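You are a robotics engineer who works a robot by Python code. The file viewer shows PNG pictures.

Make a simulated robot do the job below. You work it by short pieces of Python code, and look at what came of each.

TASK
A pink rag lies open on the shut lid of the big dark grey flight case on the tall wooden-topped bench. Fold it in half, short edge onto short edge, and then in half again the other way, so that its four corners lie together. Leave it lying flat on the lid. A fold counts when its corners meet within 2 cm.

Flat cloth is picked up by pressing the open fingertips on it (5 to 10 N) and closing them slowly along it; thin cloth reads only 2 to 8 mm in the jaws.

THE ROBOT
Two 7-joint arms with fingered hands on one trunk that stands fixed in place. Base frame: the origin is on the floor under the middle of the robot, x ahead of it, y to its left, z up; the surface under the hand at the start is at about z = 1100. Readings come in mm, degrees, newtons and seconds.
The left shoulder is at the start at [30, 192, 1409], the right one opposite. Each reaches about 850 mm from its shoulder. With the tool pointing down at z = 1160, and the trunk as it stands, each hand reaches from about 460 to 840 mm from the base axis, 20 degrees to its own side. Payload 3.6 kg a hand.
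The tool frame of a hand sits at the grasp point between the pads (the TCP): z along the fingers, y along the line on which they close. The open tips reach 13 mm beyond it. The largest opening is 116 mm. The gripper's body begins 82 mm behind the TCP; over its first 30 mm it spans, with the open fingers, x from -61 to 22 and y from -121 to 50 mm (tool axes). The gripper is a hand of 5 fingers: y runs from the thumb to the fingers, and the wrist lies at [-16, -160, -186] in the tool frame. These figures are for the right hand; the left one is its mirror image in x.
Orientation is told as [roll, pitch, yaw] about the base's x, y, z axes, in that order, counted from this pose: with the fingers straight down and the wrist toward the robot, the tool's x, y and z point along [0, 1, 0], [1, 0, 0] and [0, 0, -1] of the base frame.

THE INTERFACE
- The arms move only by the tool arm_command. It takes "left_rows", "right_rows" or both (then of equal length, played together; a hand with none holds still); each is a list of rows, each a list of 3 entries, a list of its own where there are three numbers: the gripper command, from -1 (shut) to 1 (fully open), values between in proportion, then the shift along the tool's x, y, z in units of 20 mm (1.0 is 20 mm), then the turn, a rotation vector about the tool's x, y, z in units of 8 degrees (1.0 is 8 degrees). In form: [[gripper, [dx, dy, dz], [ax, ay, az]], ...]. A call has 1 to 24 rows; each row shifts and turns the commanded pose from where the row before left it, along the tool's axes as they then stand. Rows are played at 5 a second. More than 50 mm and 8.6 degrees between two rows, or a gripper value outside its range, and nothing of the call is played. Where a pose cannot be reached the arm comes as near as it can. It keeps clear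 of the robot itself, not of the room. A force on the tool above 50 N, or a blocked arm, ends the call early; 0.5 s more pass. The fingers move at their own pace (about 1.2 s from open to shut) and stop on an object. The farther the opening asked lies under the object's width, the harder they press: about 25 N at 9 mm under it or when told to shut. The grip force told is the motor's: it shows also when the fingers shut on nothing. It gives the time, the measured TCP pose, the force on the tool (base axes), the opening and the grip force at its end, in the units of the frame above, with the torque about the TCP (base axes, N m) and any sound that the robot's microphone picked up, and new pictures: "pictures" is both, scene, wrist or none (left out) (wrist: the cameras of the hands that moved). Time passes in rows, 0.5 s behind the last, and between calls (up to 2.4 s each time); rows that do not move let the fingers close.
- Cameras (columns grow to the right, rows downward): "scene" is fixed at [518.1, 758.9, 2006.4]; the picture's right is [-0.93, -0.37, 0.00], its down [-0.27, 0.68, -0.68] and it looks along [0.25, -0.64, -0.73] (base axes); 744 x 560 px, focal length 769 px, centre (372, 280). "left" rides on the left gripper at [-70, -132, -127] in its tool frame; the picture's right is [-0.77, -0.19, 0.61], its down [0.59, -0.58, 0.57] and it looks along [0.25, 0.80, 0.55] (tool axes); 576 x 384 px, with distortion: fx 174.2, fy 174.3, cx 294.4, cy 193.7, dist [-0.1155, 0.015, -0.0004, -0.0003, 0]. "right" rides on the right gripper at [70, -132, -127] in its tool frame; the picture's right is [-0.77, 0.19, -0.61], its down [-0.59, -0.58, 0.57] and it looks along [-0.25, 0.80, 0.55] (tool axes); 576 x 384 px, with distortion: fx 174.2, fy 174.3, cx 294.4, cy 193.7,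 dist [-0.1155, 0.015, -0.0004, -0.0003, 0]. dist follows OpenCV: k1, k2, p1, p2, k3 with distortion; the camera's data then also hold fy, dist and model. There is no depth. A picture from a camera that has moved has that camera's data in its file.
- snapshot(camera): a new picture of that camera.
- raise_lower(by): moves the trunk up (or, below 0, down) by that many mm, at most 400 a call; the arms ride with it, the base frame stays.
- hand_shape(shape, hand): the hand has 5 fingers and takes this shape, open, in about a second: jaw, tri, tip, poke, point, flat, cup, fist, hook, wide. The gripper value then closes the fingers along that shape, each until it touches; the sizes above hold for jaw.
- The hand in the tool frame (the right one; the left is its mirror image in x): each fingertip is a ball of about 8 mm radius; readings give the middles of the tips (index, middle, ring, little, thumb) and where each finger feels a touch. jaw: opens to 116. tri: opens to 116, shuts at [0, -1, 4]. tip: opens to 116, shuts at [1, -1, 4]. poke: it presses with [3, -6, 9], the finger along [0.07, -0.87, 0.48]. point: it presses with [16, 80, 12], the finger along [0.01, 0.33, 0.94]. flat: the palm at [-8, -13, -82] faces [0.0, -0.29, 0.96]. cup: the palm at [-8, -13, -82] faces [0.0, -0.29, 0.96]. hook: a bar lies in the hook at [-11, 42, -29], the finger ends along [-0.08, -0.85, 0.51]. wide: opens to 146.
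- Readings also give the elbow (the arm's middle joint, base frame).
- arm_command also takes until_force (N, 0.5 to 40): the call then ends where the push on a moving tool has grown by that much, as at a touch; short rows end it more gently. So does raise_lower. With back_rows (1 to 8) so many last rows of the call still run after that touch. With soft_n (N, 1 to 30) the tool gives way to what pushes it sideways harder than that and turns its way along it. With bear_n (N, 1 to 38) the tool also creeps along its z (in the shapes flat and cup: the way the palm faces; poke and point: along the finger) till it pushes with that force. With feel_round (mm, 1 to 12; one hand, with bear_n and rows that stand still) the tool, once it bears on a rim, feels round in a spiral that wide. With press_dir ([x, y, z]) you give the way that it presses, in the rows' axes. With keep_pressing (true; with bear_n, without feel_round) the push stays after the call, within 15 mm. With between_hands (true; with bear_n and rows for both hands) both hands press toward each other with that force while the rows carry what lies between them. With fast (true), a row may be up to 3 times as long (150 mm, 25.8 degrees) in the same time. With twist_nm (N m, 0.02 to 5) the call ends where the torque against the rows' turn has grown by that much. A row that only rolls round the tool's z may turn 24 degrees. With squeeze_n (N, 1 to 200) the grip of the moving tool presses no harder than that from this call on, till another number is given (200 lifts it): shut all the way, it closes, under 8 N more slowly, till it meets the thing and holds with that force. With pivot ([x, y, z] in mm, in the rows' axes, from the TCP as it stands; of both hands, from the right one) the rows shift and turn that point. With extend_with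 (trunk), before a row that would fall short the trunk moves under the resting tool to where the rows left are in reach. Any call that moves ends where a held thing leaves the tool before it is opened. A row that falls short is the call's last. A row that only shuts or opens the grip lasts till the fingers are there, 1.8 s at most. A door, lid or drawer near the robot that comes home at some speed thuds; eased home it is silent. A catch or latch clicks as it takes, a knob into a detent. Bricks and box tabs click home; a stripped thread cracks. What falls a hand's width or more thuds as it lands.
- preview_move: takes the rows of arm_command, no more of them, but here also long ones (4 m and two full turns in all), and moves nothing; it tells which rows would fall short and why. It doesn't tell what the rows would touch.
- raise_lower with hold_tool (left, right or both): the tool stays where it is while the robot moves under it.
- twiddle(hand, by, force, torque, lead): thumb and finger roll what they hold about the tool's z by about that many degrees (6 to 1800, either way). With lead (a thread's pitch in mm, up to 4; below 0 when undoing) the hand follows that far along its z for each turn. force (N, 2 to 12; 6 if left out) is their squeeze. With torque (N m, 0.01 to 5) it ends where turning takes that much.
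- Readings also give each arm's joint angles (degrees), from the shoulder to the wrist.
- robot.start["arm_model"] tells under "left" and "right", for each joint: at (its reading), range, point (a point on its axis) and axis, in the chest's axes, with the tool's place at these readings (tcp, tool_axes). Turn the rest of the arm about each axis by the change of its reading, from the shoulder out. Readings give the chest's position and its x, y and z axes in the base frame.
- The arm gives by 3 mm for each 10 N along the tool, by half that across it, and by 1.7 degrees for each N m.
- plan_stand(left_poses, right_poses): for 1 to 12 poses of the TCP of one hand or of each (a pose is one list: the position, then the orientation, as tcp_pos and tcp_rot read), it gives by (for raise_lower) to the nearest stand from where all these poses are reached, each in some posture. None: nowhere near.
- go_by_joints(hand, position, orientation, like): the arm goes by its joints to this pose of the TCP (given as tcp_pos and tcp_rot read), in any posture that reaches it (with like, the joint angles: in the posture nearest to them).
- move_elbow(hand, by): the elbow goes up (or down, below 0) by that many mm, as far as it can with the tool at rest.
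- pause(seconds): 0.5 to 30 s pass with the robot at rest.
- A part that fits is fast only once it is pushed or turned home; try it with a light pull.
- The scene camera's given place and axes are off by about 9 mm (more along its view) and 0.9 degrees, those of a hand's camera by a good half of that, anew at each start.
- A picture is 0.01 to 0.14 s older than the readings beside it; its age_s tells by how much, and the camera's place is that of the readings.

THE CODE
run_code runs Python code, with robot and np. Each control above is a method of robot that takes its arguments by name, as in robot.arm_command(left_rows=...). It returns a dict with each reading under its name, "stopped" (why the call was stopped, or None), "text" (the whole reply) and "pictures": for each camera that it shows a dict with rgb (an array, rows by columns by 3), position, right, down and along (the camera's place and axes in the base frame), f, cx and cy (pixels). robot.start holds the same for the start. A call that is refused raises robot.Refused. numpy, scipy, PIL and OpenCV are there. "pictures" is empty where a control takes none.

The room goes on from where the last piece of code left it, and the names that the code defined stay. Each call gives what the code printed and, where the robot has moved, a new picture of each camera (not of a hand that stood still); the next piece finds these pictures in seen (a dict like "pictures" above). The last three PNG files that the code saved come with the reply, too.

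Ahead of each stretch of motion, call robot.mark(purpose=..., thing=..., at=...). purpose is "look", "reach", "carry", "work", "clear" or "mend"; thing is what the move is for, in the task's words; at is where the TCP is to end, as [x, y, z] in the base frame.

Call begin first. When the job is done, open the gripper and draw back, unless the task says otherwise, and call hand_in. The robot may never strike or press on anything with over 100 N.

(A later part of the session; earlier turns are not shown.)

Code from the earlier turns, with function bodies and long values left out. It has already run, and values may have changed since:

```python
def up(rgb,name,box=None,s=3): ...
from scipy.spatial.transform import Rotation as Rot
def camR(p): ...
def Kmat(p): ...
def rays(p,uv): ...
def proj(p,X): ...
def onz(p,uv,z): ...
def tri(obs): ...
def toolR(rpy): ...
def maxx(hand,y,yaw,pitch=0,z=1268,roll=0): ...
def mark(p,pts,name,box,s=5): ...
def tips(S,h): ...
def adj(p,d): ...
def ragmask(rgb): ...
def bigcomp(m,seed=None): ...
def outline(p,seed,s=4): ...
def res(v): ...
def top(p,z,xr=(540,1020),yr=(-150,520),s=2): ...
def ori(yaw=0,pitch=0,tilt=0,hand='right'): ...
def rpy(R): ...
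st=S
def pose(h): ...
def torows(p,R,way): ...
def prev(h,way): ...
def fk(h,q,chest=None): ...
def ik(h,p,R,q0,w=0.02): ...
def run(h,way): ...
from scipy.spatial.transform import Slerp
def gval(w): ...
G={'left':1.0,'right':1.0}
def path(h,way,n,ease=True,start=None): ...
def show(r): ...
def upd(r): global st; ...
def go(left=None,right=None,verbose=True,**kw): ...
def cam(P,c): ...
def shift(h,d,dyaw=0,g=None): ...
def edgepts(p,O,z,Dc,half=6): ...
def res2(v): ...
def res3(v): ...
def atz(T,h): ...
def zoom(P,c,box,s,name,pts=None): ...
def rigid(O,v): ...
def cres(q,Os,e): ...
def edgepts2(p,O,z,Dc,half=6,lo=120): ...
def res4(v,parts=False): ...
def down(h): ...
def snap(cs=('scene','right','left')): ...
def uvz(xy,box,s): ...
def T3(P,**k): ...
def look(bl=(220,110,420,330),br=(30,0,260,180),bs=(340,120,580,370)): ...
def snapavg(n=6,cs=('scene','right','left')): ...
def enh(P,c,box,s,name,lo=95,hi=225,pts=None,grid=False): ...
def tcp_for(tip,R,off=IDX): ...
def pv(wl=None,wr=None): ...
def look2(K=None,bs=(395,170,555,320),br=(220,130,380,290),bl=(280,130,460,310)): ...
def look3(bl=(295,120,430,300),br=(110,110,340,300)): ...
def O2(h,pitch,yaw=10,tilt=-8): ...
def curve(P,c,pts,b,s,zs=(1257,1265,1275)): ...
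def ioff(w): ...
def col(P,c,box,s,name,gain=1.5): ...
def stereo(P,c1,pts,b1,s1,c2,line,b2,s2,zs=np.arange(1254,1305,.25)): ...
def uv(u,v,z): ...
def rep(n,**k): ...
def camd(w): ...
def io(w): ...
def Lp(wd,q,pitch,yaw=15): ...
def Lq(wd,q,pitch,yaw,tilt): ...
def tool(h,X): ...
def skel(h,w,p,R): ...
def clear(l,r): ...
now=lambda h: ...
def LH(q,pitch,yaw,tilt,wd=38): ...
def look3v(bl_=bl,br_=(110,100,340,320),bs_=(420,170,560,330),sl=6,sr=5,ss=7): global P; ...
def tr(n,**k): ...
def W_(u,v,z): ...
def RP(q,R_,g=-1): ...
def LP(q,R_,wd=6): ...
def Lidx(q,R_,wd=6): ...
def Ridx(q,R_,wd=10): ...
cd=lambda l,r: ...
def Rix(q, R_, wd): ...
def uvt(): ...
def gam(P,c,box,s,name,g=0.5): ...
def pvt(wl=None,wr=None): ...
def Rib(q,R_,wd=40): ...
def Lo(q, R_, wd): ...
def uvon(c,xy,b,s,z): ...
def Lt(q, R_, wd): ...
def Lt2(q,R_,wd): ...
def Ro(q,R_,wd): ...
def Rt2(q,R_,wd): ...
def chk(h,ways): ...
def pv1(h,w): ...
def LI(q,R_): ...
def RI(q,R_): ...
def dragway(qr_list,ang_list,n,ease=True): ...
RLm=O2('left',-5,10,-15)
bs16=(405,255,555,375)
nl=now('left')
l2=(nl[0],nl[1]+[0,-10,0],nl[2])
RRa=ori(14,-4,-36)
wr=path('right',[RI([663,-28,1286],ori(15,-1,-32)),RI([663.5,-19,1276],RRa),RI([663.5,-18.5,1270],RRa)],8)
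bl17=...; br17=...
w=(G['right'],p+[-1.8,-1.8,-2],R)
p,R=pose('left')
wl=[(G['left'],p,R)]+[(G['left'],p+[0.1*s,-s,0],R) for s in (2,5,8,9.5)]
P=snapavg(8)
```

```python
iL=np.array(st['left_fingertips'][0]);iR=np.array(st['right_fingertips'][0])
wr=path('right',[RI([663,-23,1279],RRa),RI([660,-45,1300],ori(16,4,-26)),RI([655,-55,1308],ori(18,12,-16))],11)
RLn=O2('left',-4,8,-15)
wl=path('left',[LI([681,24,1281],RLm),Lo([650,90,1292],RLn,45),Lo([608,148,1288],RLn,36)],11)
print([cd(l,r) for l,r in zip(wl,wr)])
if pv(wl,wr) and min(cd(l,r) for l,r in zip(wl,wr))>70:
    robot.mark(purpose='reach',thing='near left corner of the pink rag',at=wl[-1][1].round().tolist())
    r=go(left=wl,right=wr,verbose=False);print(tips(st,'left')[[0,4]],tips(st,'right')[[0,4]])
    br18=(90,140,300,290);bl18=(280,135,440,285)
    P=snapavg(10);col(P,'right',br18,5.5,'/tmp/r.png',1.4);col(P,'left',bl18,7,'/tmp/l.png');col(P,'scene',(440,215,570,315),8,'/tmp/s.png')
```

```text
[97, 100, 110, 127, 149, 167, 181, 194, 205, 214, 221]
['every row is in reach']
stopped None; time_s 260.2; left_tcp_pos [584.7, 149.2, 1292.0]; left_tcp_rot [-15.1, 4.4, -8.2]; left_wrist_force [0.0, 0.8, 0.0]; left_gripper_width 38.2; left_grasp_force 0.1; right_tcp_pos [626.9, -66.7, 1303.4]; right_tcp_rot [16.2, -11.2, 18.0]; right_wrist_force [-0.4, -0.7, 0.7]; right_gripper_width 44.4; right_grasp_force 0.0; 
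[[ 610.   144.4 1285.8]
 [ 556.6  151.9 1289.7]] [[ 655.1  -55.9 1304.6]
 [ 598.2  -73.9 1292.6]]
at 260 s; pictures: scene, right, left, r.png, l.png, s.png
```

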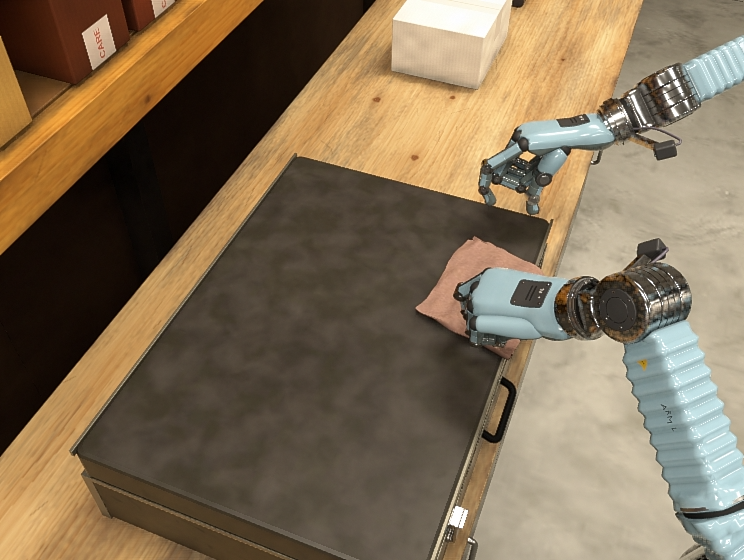

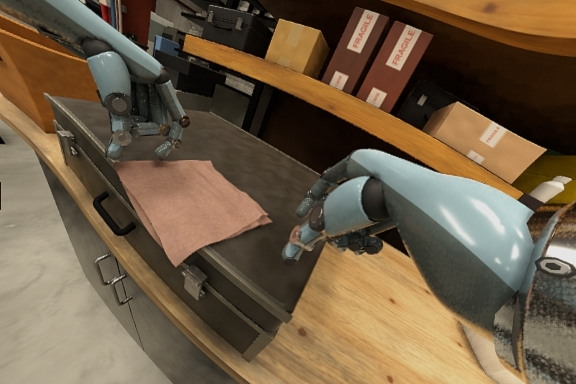

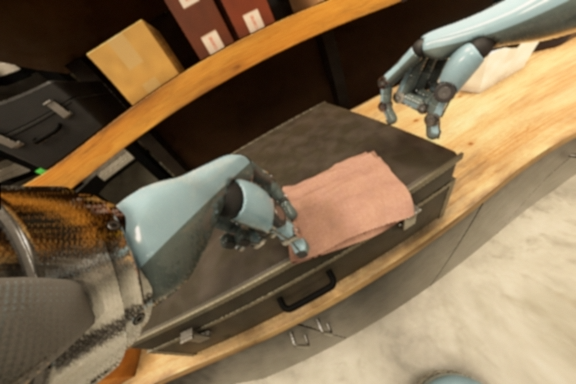

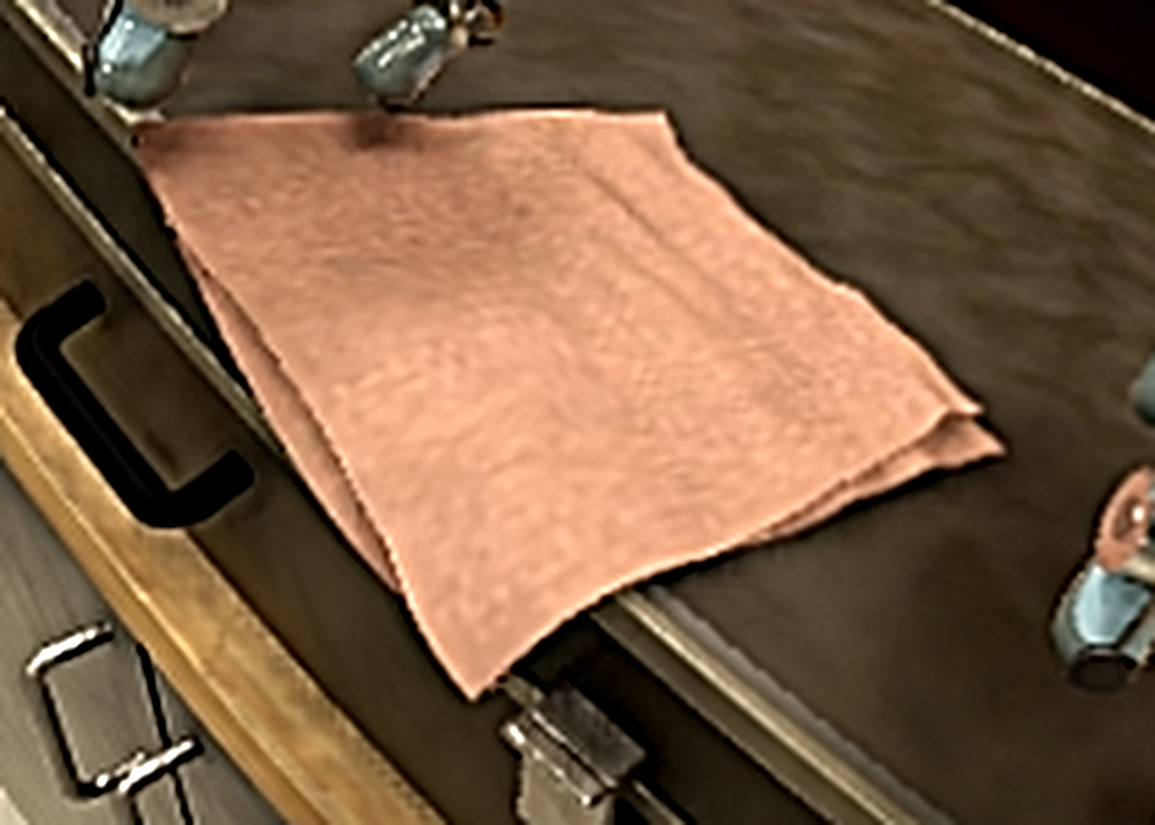

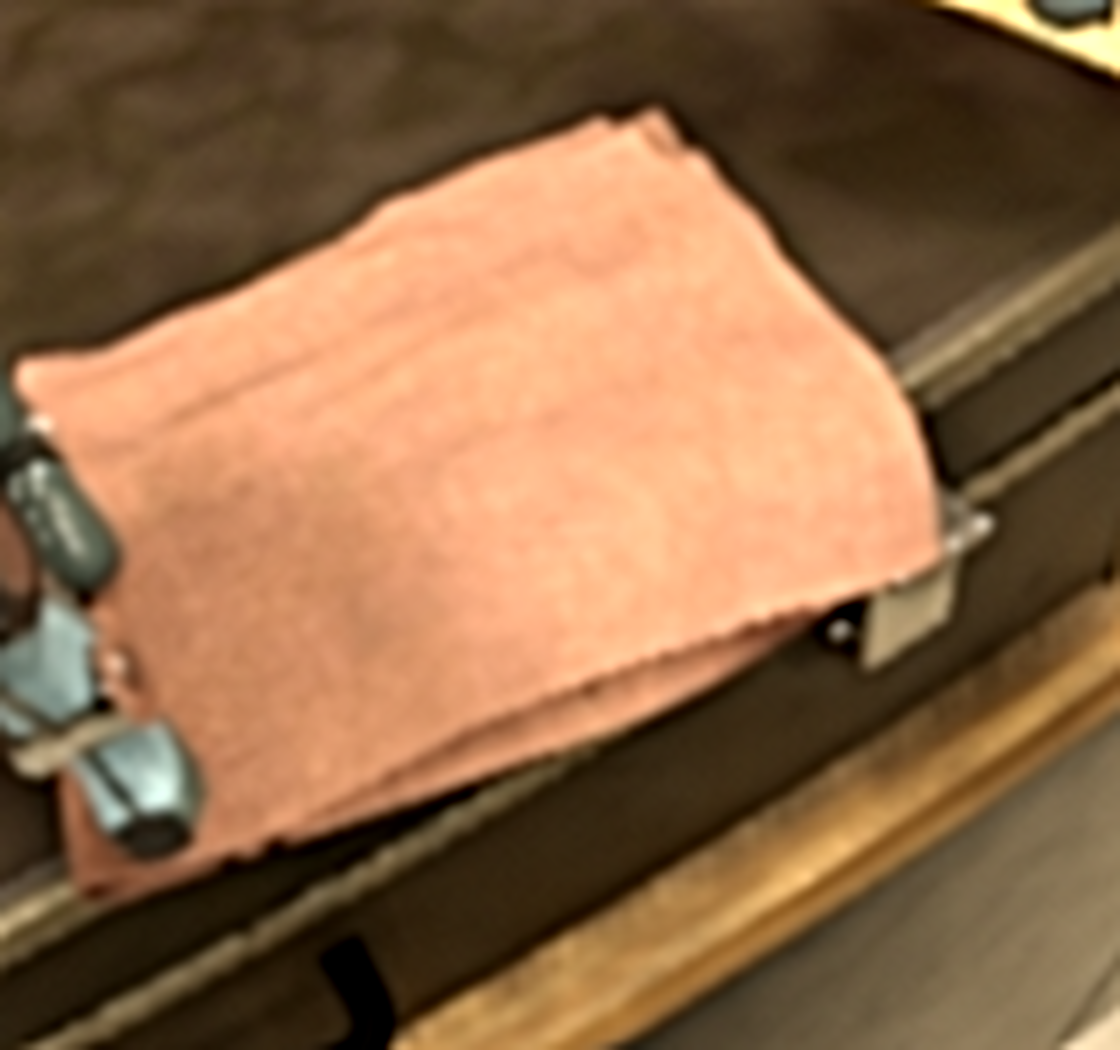

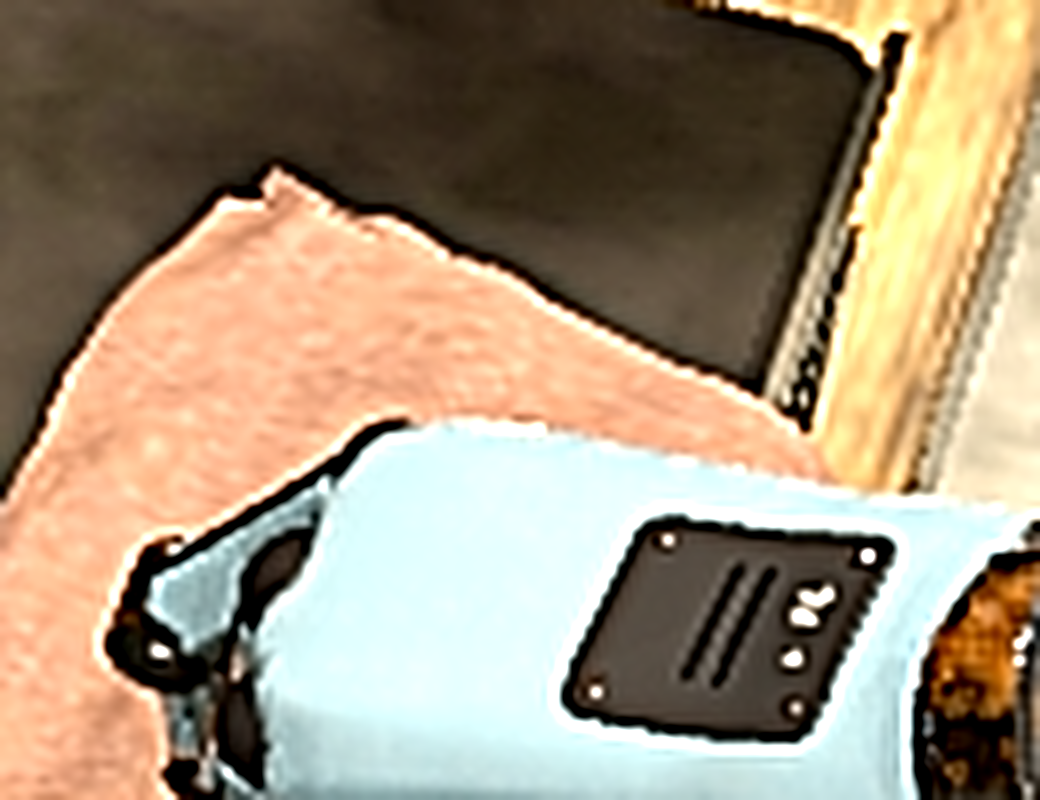

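```python
bs18=(440,215,570,315)
A_=tr('A outer',right=((1006,453),br18,5.5),left=((660,105),bl18,7),scene=((275,165),bs18,8))
B_=tr('B inner',right=((987,411),br18,5.5),left=((597,115),bl18,7),scene=((222,196),bs18,8))
print(np.linalg.norm(A_-B_))
tr('near inner',right=((472,700),br18,5.5),left=((942,555),bl18,7))
tr('crease near',right=((135,128),br18,5.5),left=((72,880),bl18,7))
tr('crease far',right=((666,112),br18,5.5),left=((18,358),bl18,7))
stereo(P,'left',[(800,635),(700,688),(600,735),(450,785)],bl18,7,'right',[(180,250),(215,330),(255,400),(300,475),(350,545),(400,595)],br18,5.5,zs=np.arange(1215,1270,.25))
```

```text
A outer [ 666.3  -25.3 1259. ] 0.9 u,v 643.9 173.1
B inner [ 673.4  -12.8 1260.4] 0.6 u,v 646.8 187.1
14.406650517682127
near inner [ 545.3   10.4 1238.9] 0.8 u,v 517.6 171.4
crease near [ 563.9  172.8 1265.6] 1.5 u,v 487.4 332.0
crease far [ 697.1  138.7 1266.9] 0.5 u,v 624.7 338.8
(800, 635) [ 542.8   46.3 1252. ] 0.1
(700, 688) [ 545.4   64.9 1250. ] 0.07
(600, 735) [ 548.5   83.1 1248.5] 0.02
(450, 785) [ 549.7  110.3 1259.2] 0.04
at 260 s; pictures: none, as the robot has not moved
```

```python
iL=np.array(st['left_fingertips'][0]);p,R=pose('left')
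wl=path('left',[LI([606,147,1274],R),LI([605,148,1269],R)],4)
if pv(wl,None):
    robot.mark(purpose='work',thing='pink rag: draw its near left corner over the front edge',at=[558,155,1272])
    r=go(left=wl,verbose=False);print(tips(st,'left')[[0,4]])
    p,R=pose('left');t0=tips(st,'left')[0];dx=t0[0]-583
    wl=[now('left')]*3+[(G['left'],p+np.array([-dx,2,0])*s,R) for s in (.1,.3,.5,.7,.9,1)]
    r=go(left=wl,verbose=False,bear_n=2.5,press_dir=down('left'));print(tips(st,'left')[[0,4]])
    br18=(80,135,290,285);bl18=(275,135,435,285)
    P=snapavg(10);col(P,'right',br18,5.5,'/tmp/r.png',1.4);col(P,'left',bl18,7,'/tmp/l.png');col(P,'scene',bs18,8,'/tmp/s.png')
```

```text
['every row is in reach']
stopped None; time_s 261.4; left_tcp_pos [580.6, 154.9, 1274.8]; left_tcp_rot [-15.1, 4.4, -8.1]; left_wrist_force [-0.1, -0.3, 0.6]; left_gripper_width 38.2; left_grasp_force 0.2; right_tcp_pos [626.7, -65.5, 1302.3]; right_tcp_rot [16.2, -11.2, 18.0]; right_wrist_force [-0.7, -0.2, 0.1]; right_gripper_width 44.4; right_grasp_force 0.1; 
[[ 605.9  150.1 1268.6]
 [ 552.5  157.6 1272.5]]
stopped None; time_s 263.7; left_tcp_pos [557.2, 156.9, 1271.7]; left_tcp_rot [-15.1, 4.0, -8.1]; left_wrist_force [1.1, 0.7, 4.7]; left_gripper_width 38.1; left_grasp_force 0.2; right_tcp_pos [626.6, -65.6, 1302.4]; right_tcp_rot [16.2, -11.2, 18.0]; right_wrist_force [0.5, 0.7, -0.2]; right_gripper_width 44.4; right_grasp_force 0.1; 
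[[ 581.2  152.3 1264.8]
 [ 529.2  159.6 1269.2]]
at 264 s; pictures: scene, left, r.png, l.png, s.png
```

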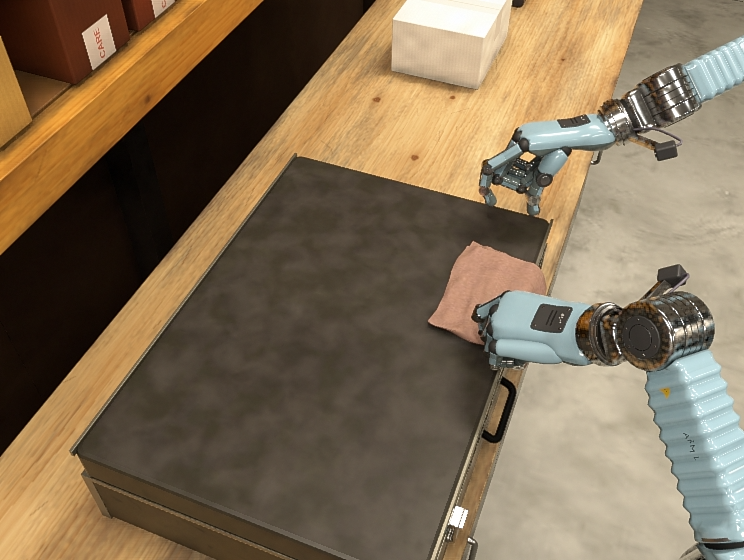

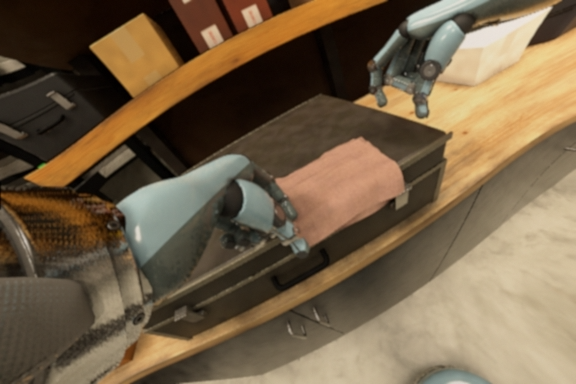

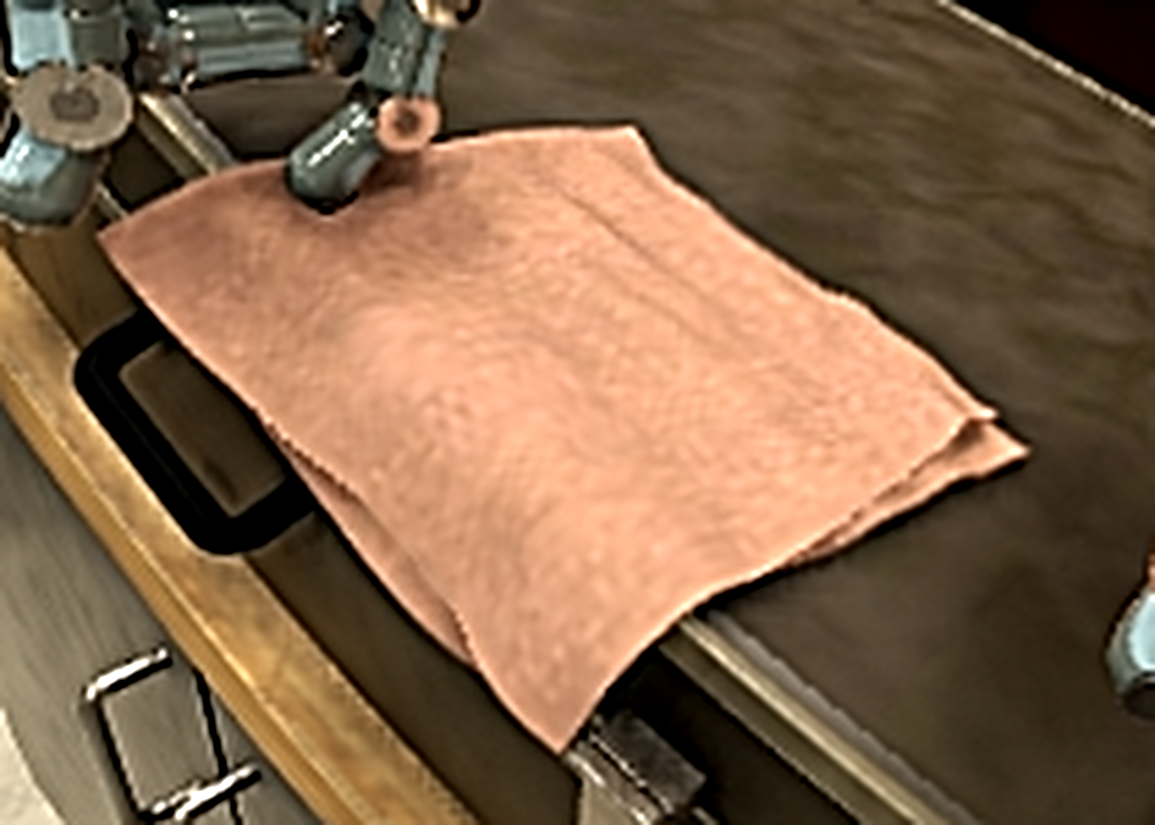

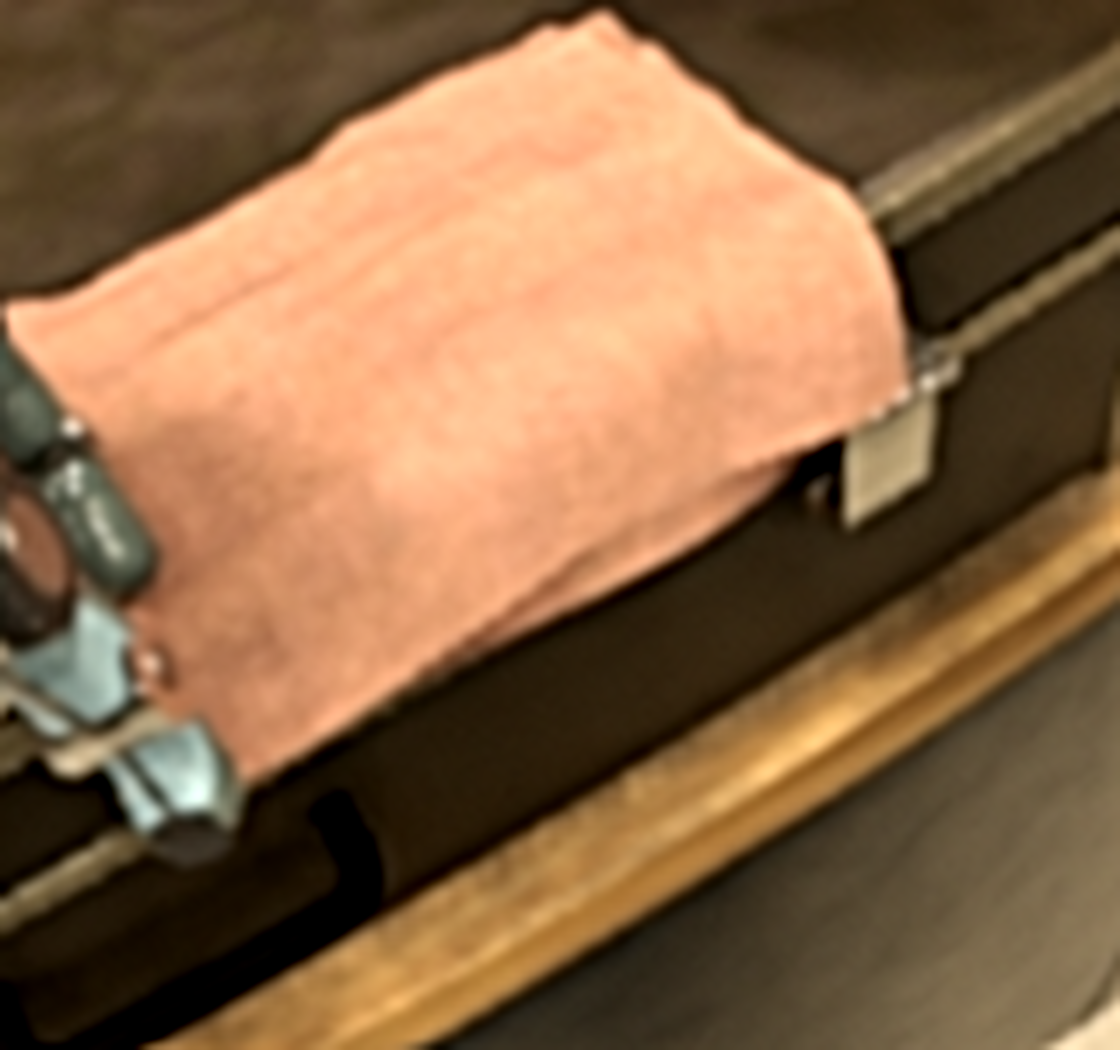

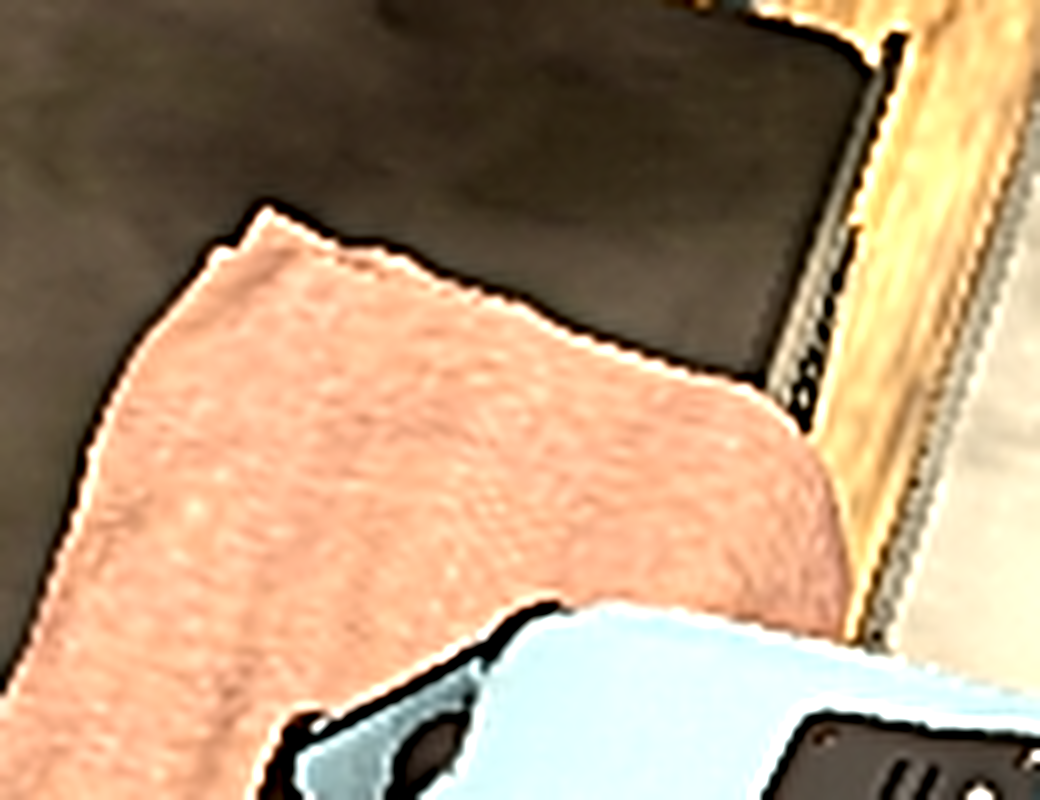

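```python
A_=tr('A outer',right=((1032,452),br18,5.5),left=((603,8),bl18,7),scene=((267,203),bs18,8))
B_=tr('B inner',right=((998,413),br18,5.5),left=((548,27),bl18,7),scene=((217,248),bs18,8))
print(np.linalg.norm(A_-B_))
tr('near inner',right=((560,754),br18,5.5),left=((913,385),bl18,7))
tr('crease far',right=((634,126),br18,5.5),left=((8,305),bl18,7))
for z in (1245,1250,1255,1260): print(z,onz(cam(P,'right'),uvz((98,235),br18,5.5),z))
zs_=np.arange(1205,1270,.25)
print('outer near edge');stereo(P,'left',[(790,478),(740,520),(690,548),(600,592),(500,640)],bl18,7,'right',[(265,425),(310,495),(350,545),(400,605),(440,645),(475,668)],br18,5.5,zs=zs_)
print('inner near edge');stereo(P,'left',[(850,425),(790,455),(400,695),(300,755),(245,787)],bl18,7,'right',[(98,235),(150,310),(210,368),(262,412),(310,458),(355,497),(420,570),(460,620),(475,668),(510,712),(560,754)],br18,5.5,zs=zs_)
for c in ('left','right'): print(cam(P,c)['position'])
```

```text
A outer [ 665.2  -14.6 1259.7] 0.4 u,v 639.6 183.0
B inner [ 669.7   -0.3 1260.1] 0.6 u,v 639.6 197.9
14.968806885621479
near inner [ 547.4    5.  1232.3] 0.5 u,v 521.3 166.8
crease far [ 668.7  147.5 1268.9] 0.1 u,v 594.9 338.8
1245 [[ 542.3  175.1 1245. ]]
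1250 [[ 540.2  167.4 1250. ]]
1255 [[ 538.1  159.6 1255. ]]
1260 [[ 536.   151.9 1260. ]]
outer near edge
(790, 478) [ 544.7   37.1 1233.5] 0.12
(740, 520) [ 552.4   42.8 1217.5] 0.02
(690, 548) [ 547.3   58.  1227. ] 0.0
(600, 592) [ 546.1   78.4 1232.5] 0.05
(500, 640) [ 547.1   98.8 1234.5] 0.11
inner near edge
(850, 425) [ 544.3   23.8 1238.5] 0.06
(790, 455) [ 548.2   34.1 1234.5] 0.08
(400, 695) [ 553.7  118.5 1225.2] 0.01
(300, 755) [ 540.2  140.2 1246.8] 0.1
(245, 787) [ 541.3  151.  1245. ] 0.05
[ 428.2  137.5 1427.3]
[ 472.8  -80.4 1410.3]
at 264 s; pictures: none, as the robot has not moved
```

```python
iR=np.array(st['right_fingertips'][0])
RRb=ori(16,-6,-18)
wr=path('right',[RI([636,0,1290],ori(16,-2,-18)),RI([628,16,1278],RRb),RI([628,16,1271],RRb)],8)
nl=now('left');print([cd(nl,w) for w in wr],[round((w[1]+w[2]@np.array(st['right_fingertips'][4]))[2]) for w in wr])
if pv(None,wr):
    robot.mark(purpose='mend',thing='pink rag: ease the drooping near edge back',at=[615,18,1272])
    r=go(right=wr,verbose=False);print(tips(st,'left')[[0,4]],tips(st,'right')[[0,4]])
    (pl,Rl),(pr,Rr)=pose('left'),pose('right')
    ss=(0,0,0,.1,.3,.5,.7,.9,1)
    wl=[(G['left'],pl+np.array([6,12,0])*s,Rl) for s in ss];wr=[(G['right'],pr+np.array([16,9,0])*s,Rr) for s in ss]
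    r=go(left=wl,right=wr,verbose=False,bear_n=2.5);print(tips(st,'left')[[0,4]],tips(st,'right')[[0,4]])
    br19=(140,135,330,295);bl19=(275,135,435,285)
    P=snapavg(10);col(P,'right',br19,6,'/tmp/r.png',1.4);col(P,'left',bl19,7,'/tmp/l.png');col(P,'scene',bs18,8,'/tmp/s.png')
```

```text
[219, 209, 197, 184, 172, 159, 149, 148] [1292, 1293, 1293, 1293, 1292, 1290, 1285, 1277]
['every row is in reach']
stopped None; time_s 265.8; left_tcp_pos [556.7, 156.9, 1272.7]; left_tcp_rot [-15.1, 4.0, -8.2]; left_wrist_force [0.0, -0.8, 4.1]; left_gripper_width 38.1; left_grasp_force 0.2; right_tcp_pos [600.4, 6.1, 1277.7]; right_tcp_rot [17.8, 5.6, 16.0]; right_wrist_force [-0.1, 0.2, 0.3]; right_gripper_width 44.4; right_grasp_force 0.0; 
[[ 581.7  152.8 1266.1]
 [ 528.7  159.6 1270.2]] [[ 628.    15.8 1270.2]
 [ 569.7   -0.5 1276. ]]
stopped None; time_s 268.1; left_tcp_pos [561.5, 168.2, 1270.8]; left_tcp_rot [-15.2, 4.1, -8.2]; left_wrist_force [-0.4, -0.7, 3.2]; left_gripper_width 38.6; left_grasp_force 0.0; right_tcp_pos [613.9, 17.5, 1272.7]; right_tcp_rot [17.8, 5.7, 16.1]; right_wrist_force [-1.2, -0.5, 2.6]; right_gripper_width 44.4; right_grasp_force 0.1; 
[[ 586.8  164.1 1265.8]
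 [ 533.5  170.9 1268.4]] [[ 641.5   27.2 1265.2]
 [ 583.2   10.9 1271. ]]
at 268 s; pictures: scene, right, left, r.png, l.png, s.png
```

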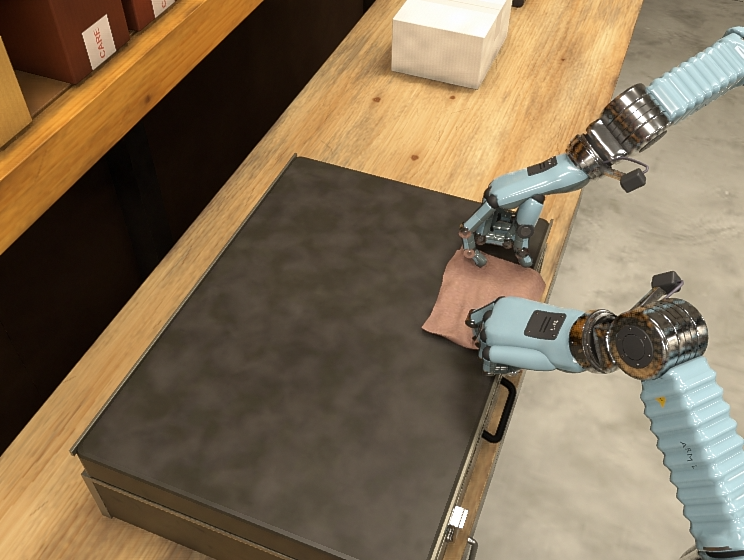

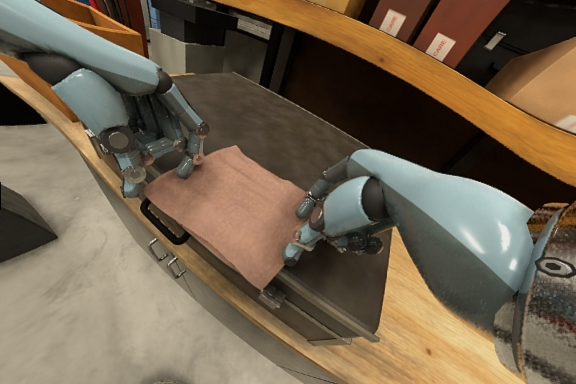

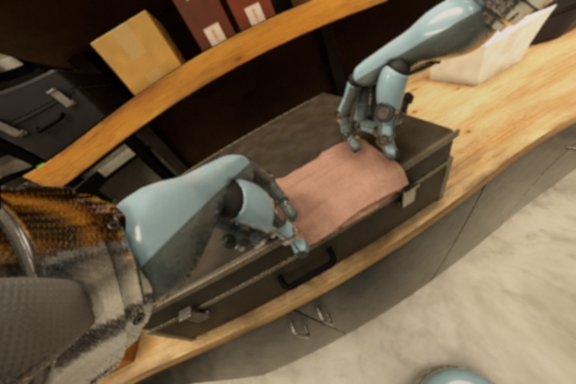

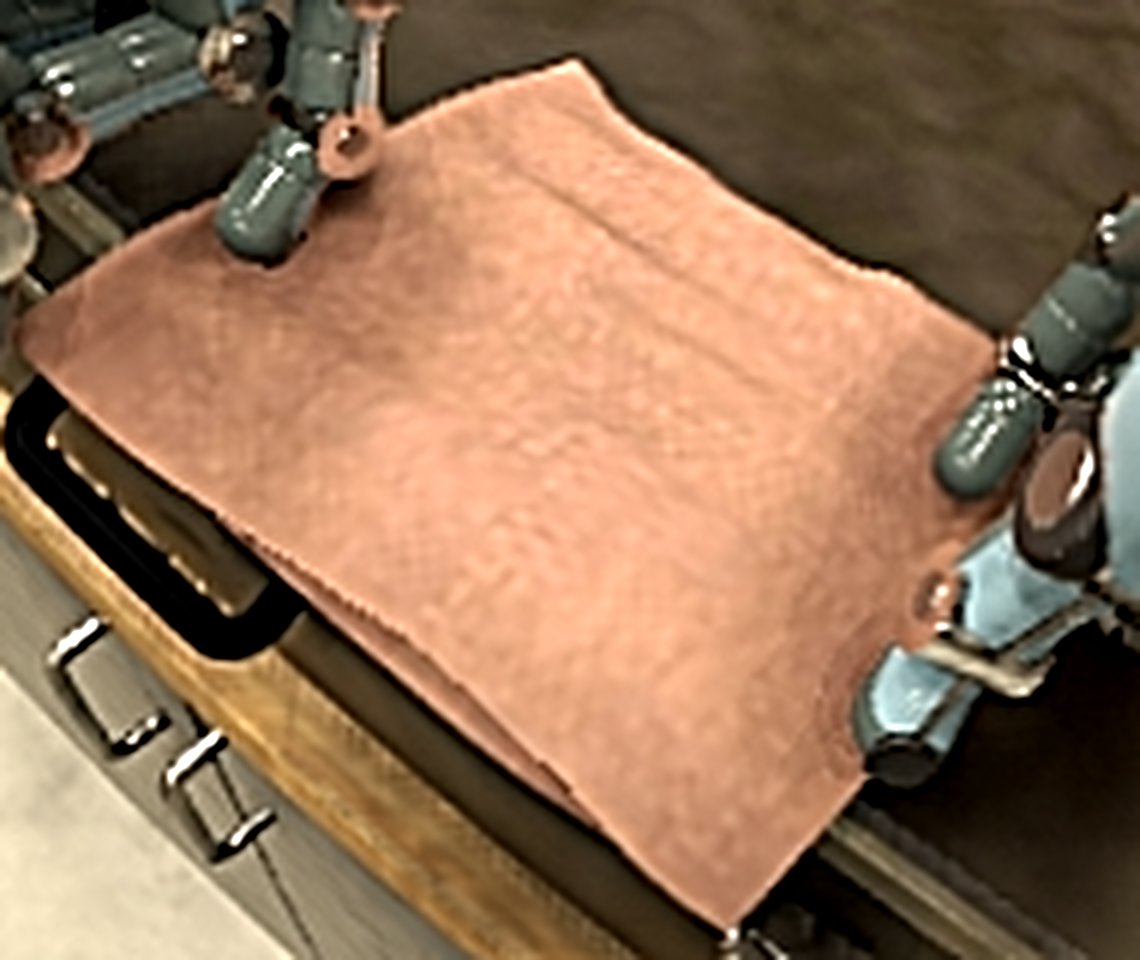

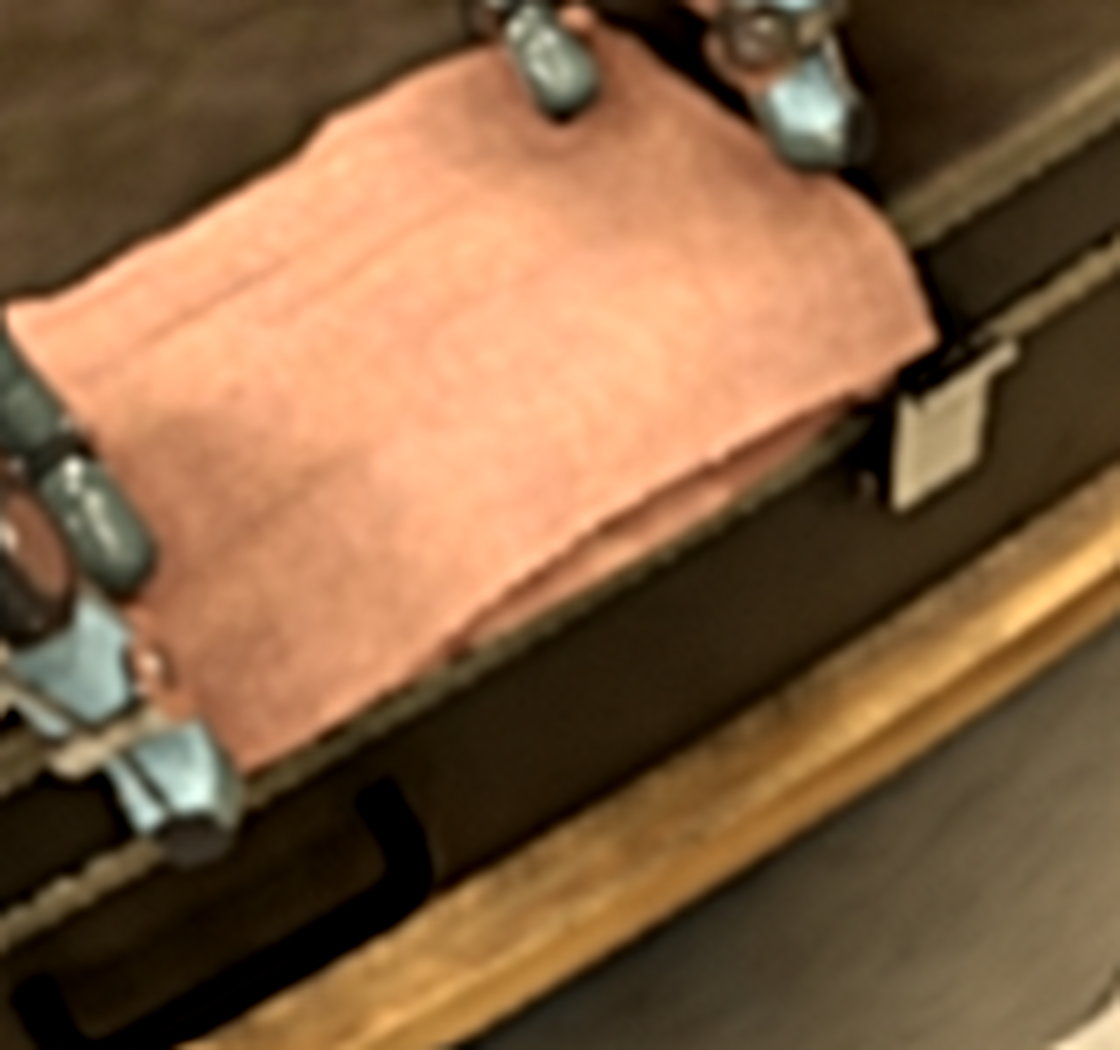

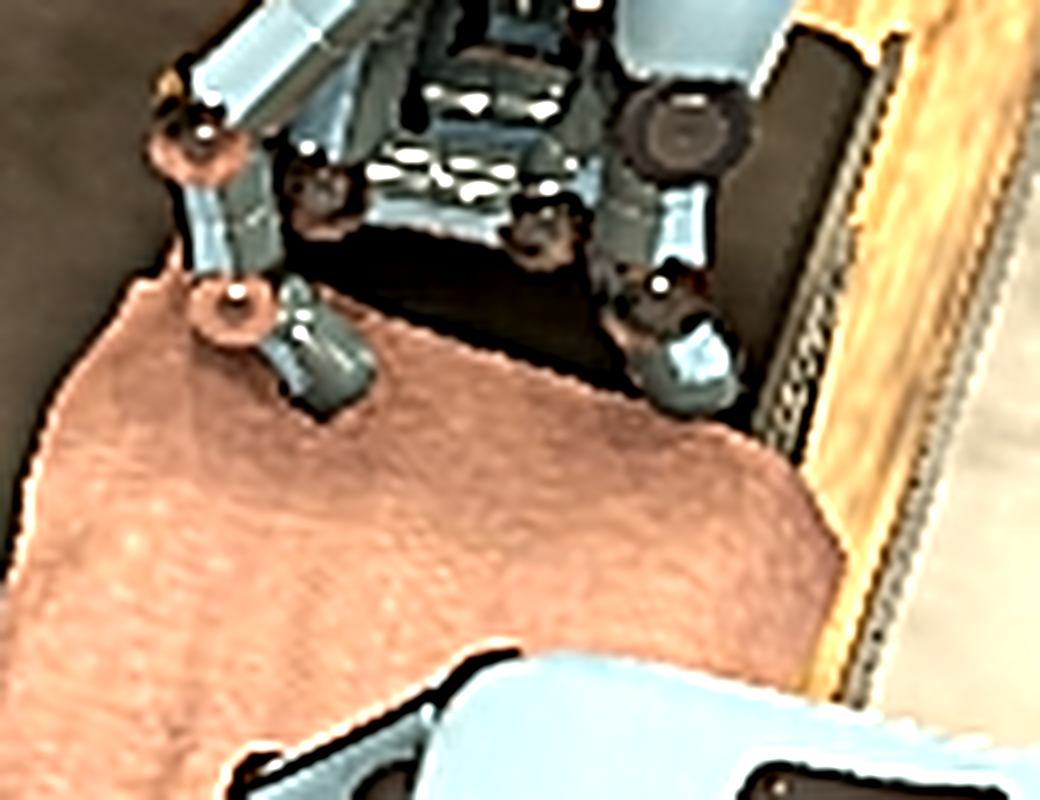

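```python
Ni=tr('near inner',right=((728,935),br19,6),left=((938,338),bl19,7),scene=((848,555),bs18,8))
for z in (1245,1250,1255,1260): print(z,onz(cam(P,'right'),uvz((12,340),br19,6),z))
print('outer near edge');stereo(P,'left',[(820,438),(740,492),(660,545),(560,602),(470,650)],bl19,7,'right',[(215,515),(270,572),(350,640),(430,705),(510,765),(595,828)],br19,6,zs=zs_)
print('inner near edge');stereo(P,'left',[(860,390),(720,455),(600,525),(400,680),(300,738),(245,772)],bl19,7,'right',[(12,340),(50,385),(120,445),(200,505),(290,562),(400,630),(490,705),(570,790),(620,850),(728,935)],br19,6,zs=zs_)
def thumb_off(h,w): return np.array([0.8 if h=='right' else -0.8,-(w/2+8.8),4.4])
def TH(h,q,R_,w): return (gval(w),np.array(q,float)-R_@thumb_off(h,w),R_)
for pit in (55,62,70):
  for yw,tl in [(25,-10),(20,-20),(15,-30),(30,0)]:
    R_=ori(yw,pit,tl)
    wr=path('right',[RI([620,22,1295],ori(18,10,-18)),TH('right',[520,25,1260],ori(yw,pit-15,tl),36),TH('right',[525,30,1220],R_,36),TH('right',[555,32,1222],R_,36)],24)
    print(pit,yw,tl,pv1('right',wr))
  R_=O2('left',pit,10,-10)
  wl=path('left',[LI([575,165,1295],O2('left',10,8,-15)),TH('left',[515,165,1260],O2('left',pit-15,10,-10),36),TH('left',[520,165,1225],R_,36),TH('left',[555,165,1228],R_,36)],24)
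  print('L',pit,pv1('left',wl))
```

```text
near inner [ 549.6   13.  1241.6] 0.6 u,v 521.0 175.1
1245 [[ 545.4  183.5 1245. ]]
1250 [[ 544.1  178.7 1250. ]]
1255 [[ 542.7  173.9 1255. ]]
1260 [[ 541.3  169.1 1260. ]]
outer near edge
(820, 438) [ 549.1   40.  1235.8] 2.95
(740, 492) [ 553.8   54.6 1227.2] 0.07
(660, 545) [ 552.5   73.9 1228.5] 0.07
(560, 602) [ 550.3   97.  1233.5] 0.05
(470, 650) [ 549.   116.1 1237.5] 0.08
inner near edge
(860, 390) [ 550.    30.  1240.8] 0.08
(720, 455) [ 553.6   58.7 1241.8] 0.03
(600, 525) [ 554.9   84.  1241. ] 0.1
(400, 680) [ 548.5  129.8 1241.5] 0.04
(300, 738) [ 544.2  149.9 1248.8] 0.08
(245, 772) [ 543.5  160.6 1249.2] 0.05
55 25 -10 every row is in reach
55 20 -20 every row is in reach
55 15 -30 every row is in reach
55 30 0 right hand would fall short: row 14, 16, 17, 19 (row 14: joint 5, 7 at its end (1 is at the shoulder); short b
L 55 every row is in reach
62 25 -10 every row is in reach
62 20 -20 every row is in reach
62 15 -30 every row is in reach
62 30 0 right hand would fall short: row 14, 15, 17, 19 (row 14: joint 5, 7 at its end (1 is at the shoulder); short b
L 62 every row is in reach
70 25 -10 right hand would fall short: row 21 (row 21: joint 5, 7 at its end (1 is at the shoulder); short by 8.0 mm and
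70 20 -20 every row is in reach
70 15 -30 every row is in reach
70 30 0 right hand would fall short: row 14, 16, 18, 20 (row 14: joint 5, 7 at its end (1 is at the shoulder); short b
L 70 every row is in reach
at 268 s; pictures: scene
```

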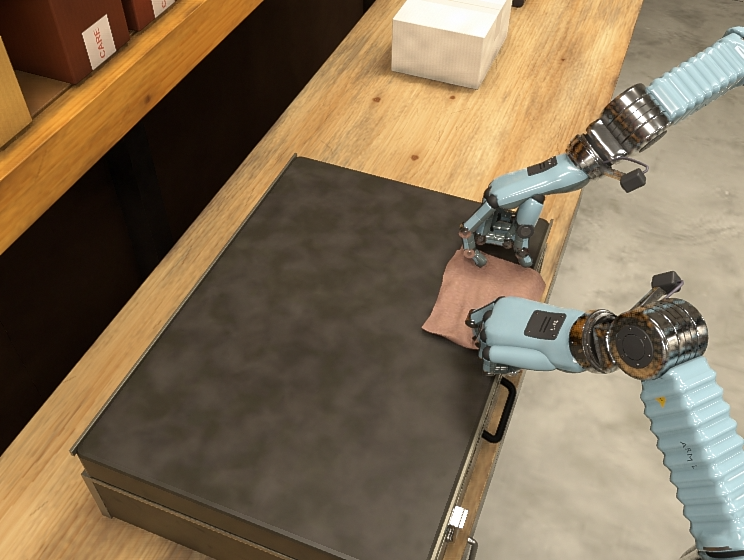

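```python
KN=np.array([[-10,-20,-40],[-10,-2,-30],[-10,22,-42],[-25,-27,-50],[-26,-8,-38],[-28,16,-48],[-37,-29,-60],[-39,-12,-48],[-44,8,-55],[-46,10,-95]],float)
def kn(h,w):
    Q=(w[2]@(KN*([1,1,1] if h=='right' else [-1,1,1])).T).T+w[1]
    dx=np.maximum(568-Q[:,0],0);dz=np.maximum(Q[:,2]-1257,0);d1=np.hypot(dx,dz)-10
    dl=np.linalg.norm(np.maximum(np.maximum([552,-13,1195]-Q,Q-[572,13,1224]),0),axis=1)-10
    return round(min(d1.min(),dl.min()))
def rway(R_,yw,pit,tl):
    return path('right',[RI([632,24,1288],ori(17,2,-18)),RI([585,24,1303],ori(18,30,-19)),TH('right',[522,27,1238],ori(yw,pit-12,tl),48),TH('right',[526,31,1211],R_,48),TH('right',[558,33,1210],R_,48)],24)
for pit in (66,72):
  for yw,tl in [(20,-20),(10,-20),(0,-30),(10,-25),(15,-15),(0,-20),(5,-15)]:
    R_=ori(yw,pit,tl);wr=rway(R_,yw,pit,tl)
    q=np.array(st['right_joint angles'],float)
    print(pit,yw,tl,kn('right',wr[-1]),pv1('right',wr)[:70])
chk('right',rway(ori(15,70,-20),15,70,-20))
```

```text
66 20 -20 0 every row is in reach
66 10 -20 10 right hand would fall short: row 15, 17 (row 15: joint 5, 7 at its end
66 0 -30 9 right hand would fall short: row 15, 17 (row 15: joint 5, 7 at its end
66 10 -25 4 every row is in reach
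66 15 -15 10 right hand would fall short: row 16, 18 (row 16: joint 5, 7 at its end
66 0 -20 14 right hand would fall short: row 13, 14, 15, 16, 17, 18 (row 13: joint
66 5 -15 14 right hand would fall short: row 13, 14, 15, 16, 17, 18 (row 13: joint
72 20 -20 4 every row is in reach
72 10 -20 11 right hand would fall short: row 15, 17, 20 (row 15: joint 5, 7 at its
72 0 -30 9 right hand would fall short: row 15, 17, 22 (row 15: joint 5, 7 at its
72 10 -25 9 every row is in reach
72 15 -15 12 right hand would fall short: row 16, 18 (row 16: joint 5, 7 at its end
72 0 -20 15 right hand would fall short: row 13, 14, 15, 16, 17, 18 (row 13: joint
72 5 -15 15 right hand would fall short: row 13, 14, 15, 16, 17, 18 (row 13: joint
0 [  92.   51.  -81.   92. -107.   44. -116.] 0.0
3 [  89.   56.  -79.  102. -121.   42. -106.] 0.0
6 [  79.   59.  -73.  113. -145.   43.  -93.] 0.0
9 [  55.   53.  -52.  121. -164.   48. -100.] 0.0
12 [  22.   16.  -17.  123. -164.   46. -155.] 0.0
15 [  12.    8.  -18.  119. -164.   25. -169.] 0.0
18 [   9.   11.  -22.  110. -164.    1. -172.] 1.3
19 [   9.   12.  -24.  107. -164.   -6. -172.] 2.3
20 [   9.   13.  -25.  103. -164.  -13. -172.] 3.3
21 [  10.   13.  -26.  101. -164.  -15. -172.] 3.4
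23 [  14.   11.  -25.   95. -164.  -16. -172.] 0.0
at 268 s; pictures: scene
```

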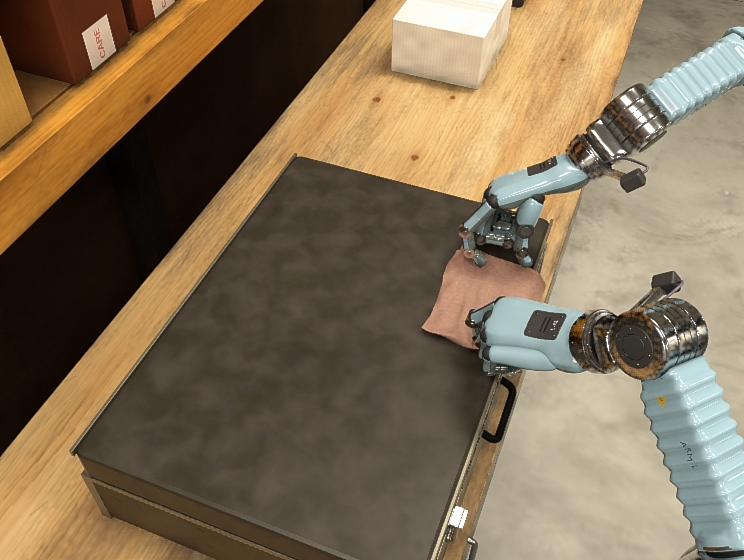

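```python
Rx=lambda a:Rot.from_euler('x',a,degrees=True).as_matrix()
Ry=lambda a:Rot.from_euler('y',a,degrees=True).as_matrix()
def rway2(R_):
    return path('right',[RI([632,24,1288],ori(17,2,-18)),RI([585,24,1303],Slerp([0,1],Rot.from_matrix([ori(17,2,-18),R_]))(0.42).as_matrix()),TH('right',[522,27,1238],Ry(12)@R_,48),TH('right',[526,31,1211],R_,48),TH('right',[558,33,1210],R_,48)],24)
def chk2(h,ways):
    q=np.array(st[h+'_joint angles'],float);o=[]
    for w in ways: q,e=ik(h,w[1],w[2],q);o.append(np.r_[q,e])
    return np.array(o)
for ph in (-25,-15,15,25):
  for yw,tl in [(10,-10),(10,-20)]:
    R_=Rx(ph)@ori(yw,70,tl);wr=rway2(R_);o=chk2('right',wr)
    print(ph,yw,tl,kn('right',wr[-1]),pv1('right',wr)[:60],o[-1].round(),o[:,7].max().round(1))
```

```text
-25 10 -10 16 right hand would fall short: row 12, 13, 14, 15, 16, 17, 18, [  25.   29.  -32.  106. -164.    7. -172.   57.] 60.4
-25 10 -20 12 right hand would fall short: row 15, 16, 17, 18, 19, 20, 21  [  24.   27.  -31.  104. -164.    4. -172.   29.] 32.4
-15 10 -10 16 right hand would fall short: row 11, 12, 13, 14, 15, 16, 17, [  20.   22.  -28.  102. -164.   -2. -172.   53.] 56.2
-15 10 -20 12 right hand would fall short: row 14, 16, 18, 20 (row 14: joi [  19.   21.  -28.  101. -164.   -4. -172.   24.] 27.8
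15 10 -10 8 right hand would fall short: row 10, 11, 12, 13, 14, 15, 16, [  10.   -1.  -19.   91. -164.  -24. -172.   28.] 34.9
15 10 -20 1 right hand would fall short: row 10, 11, 12, 13, 14, 15, 16, [  10.   -0.  -20.   90. -164.  -26. -172.    0.] 7.3
25 10 -10 5 right hand would fall short: row 9, 10, 11, 12, 13, 14, 15,  [   8.   -9.  -16.   88. -164.  -29. -172.   16.] 29.3
25 10 -20 0 right hand would fall short: row 18, 19, 20, 21 (row 18: joi [  10.   -5.  -18.   86. -163.  -33. -167.    0.] 6.8
at 268 s; pictures: scene
```

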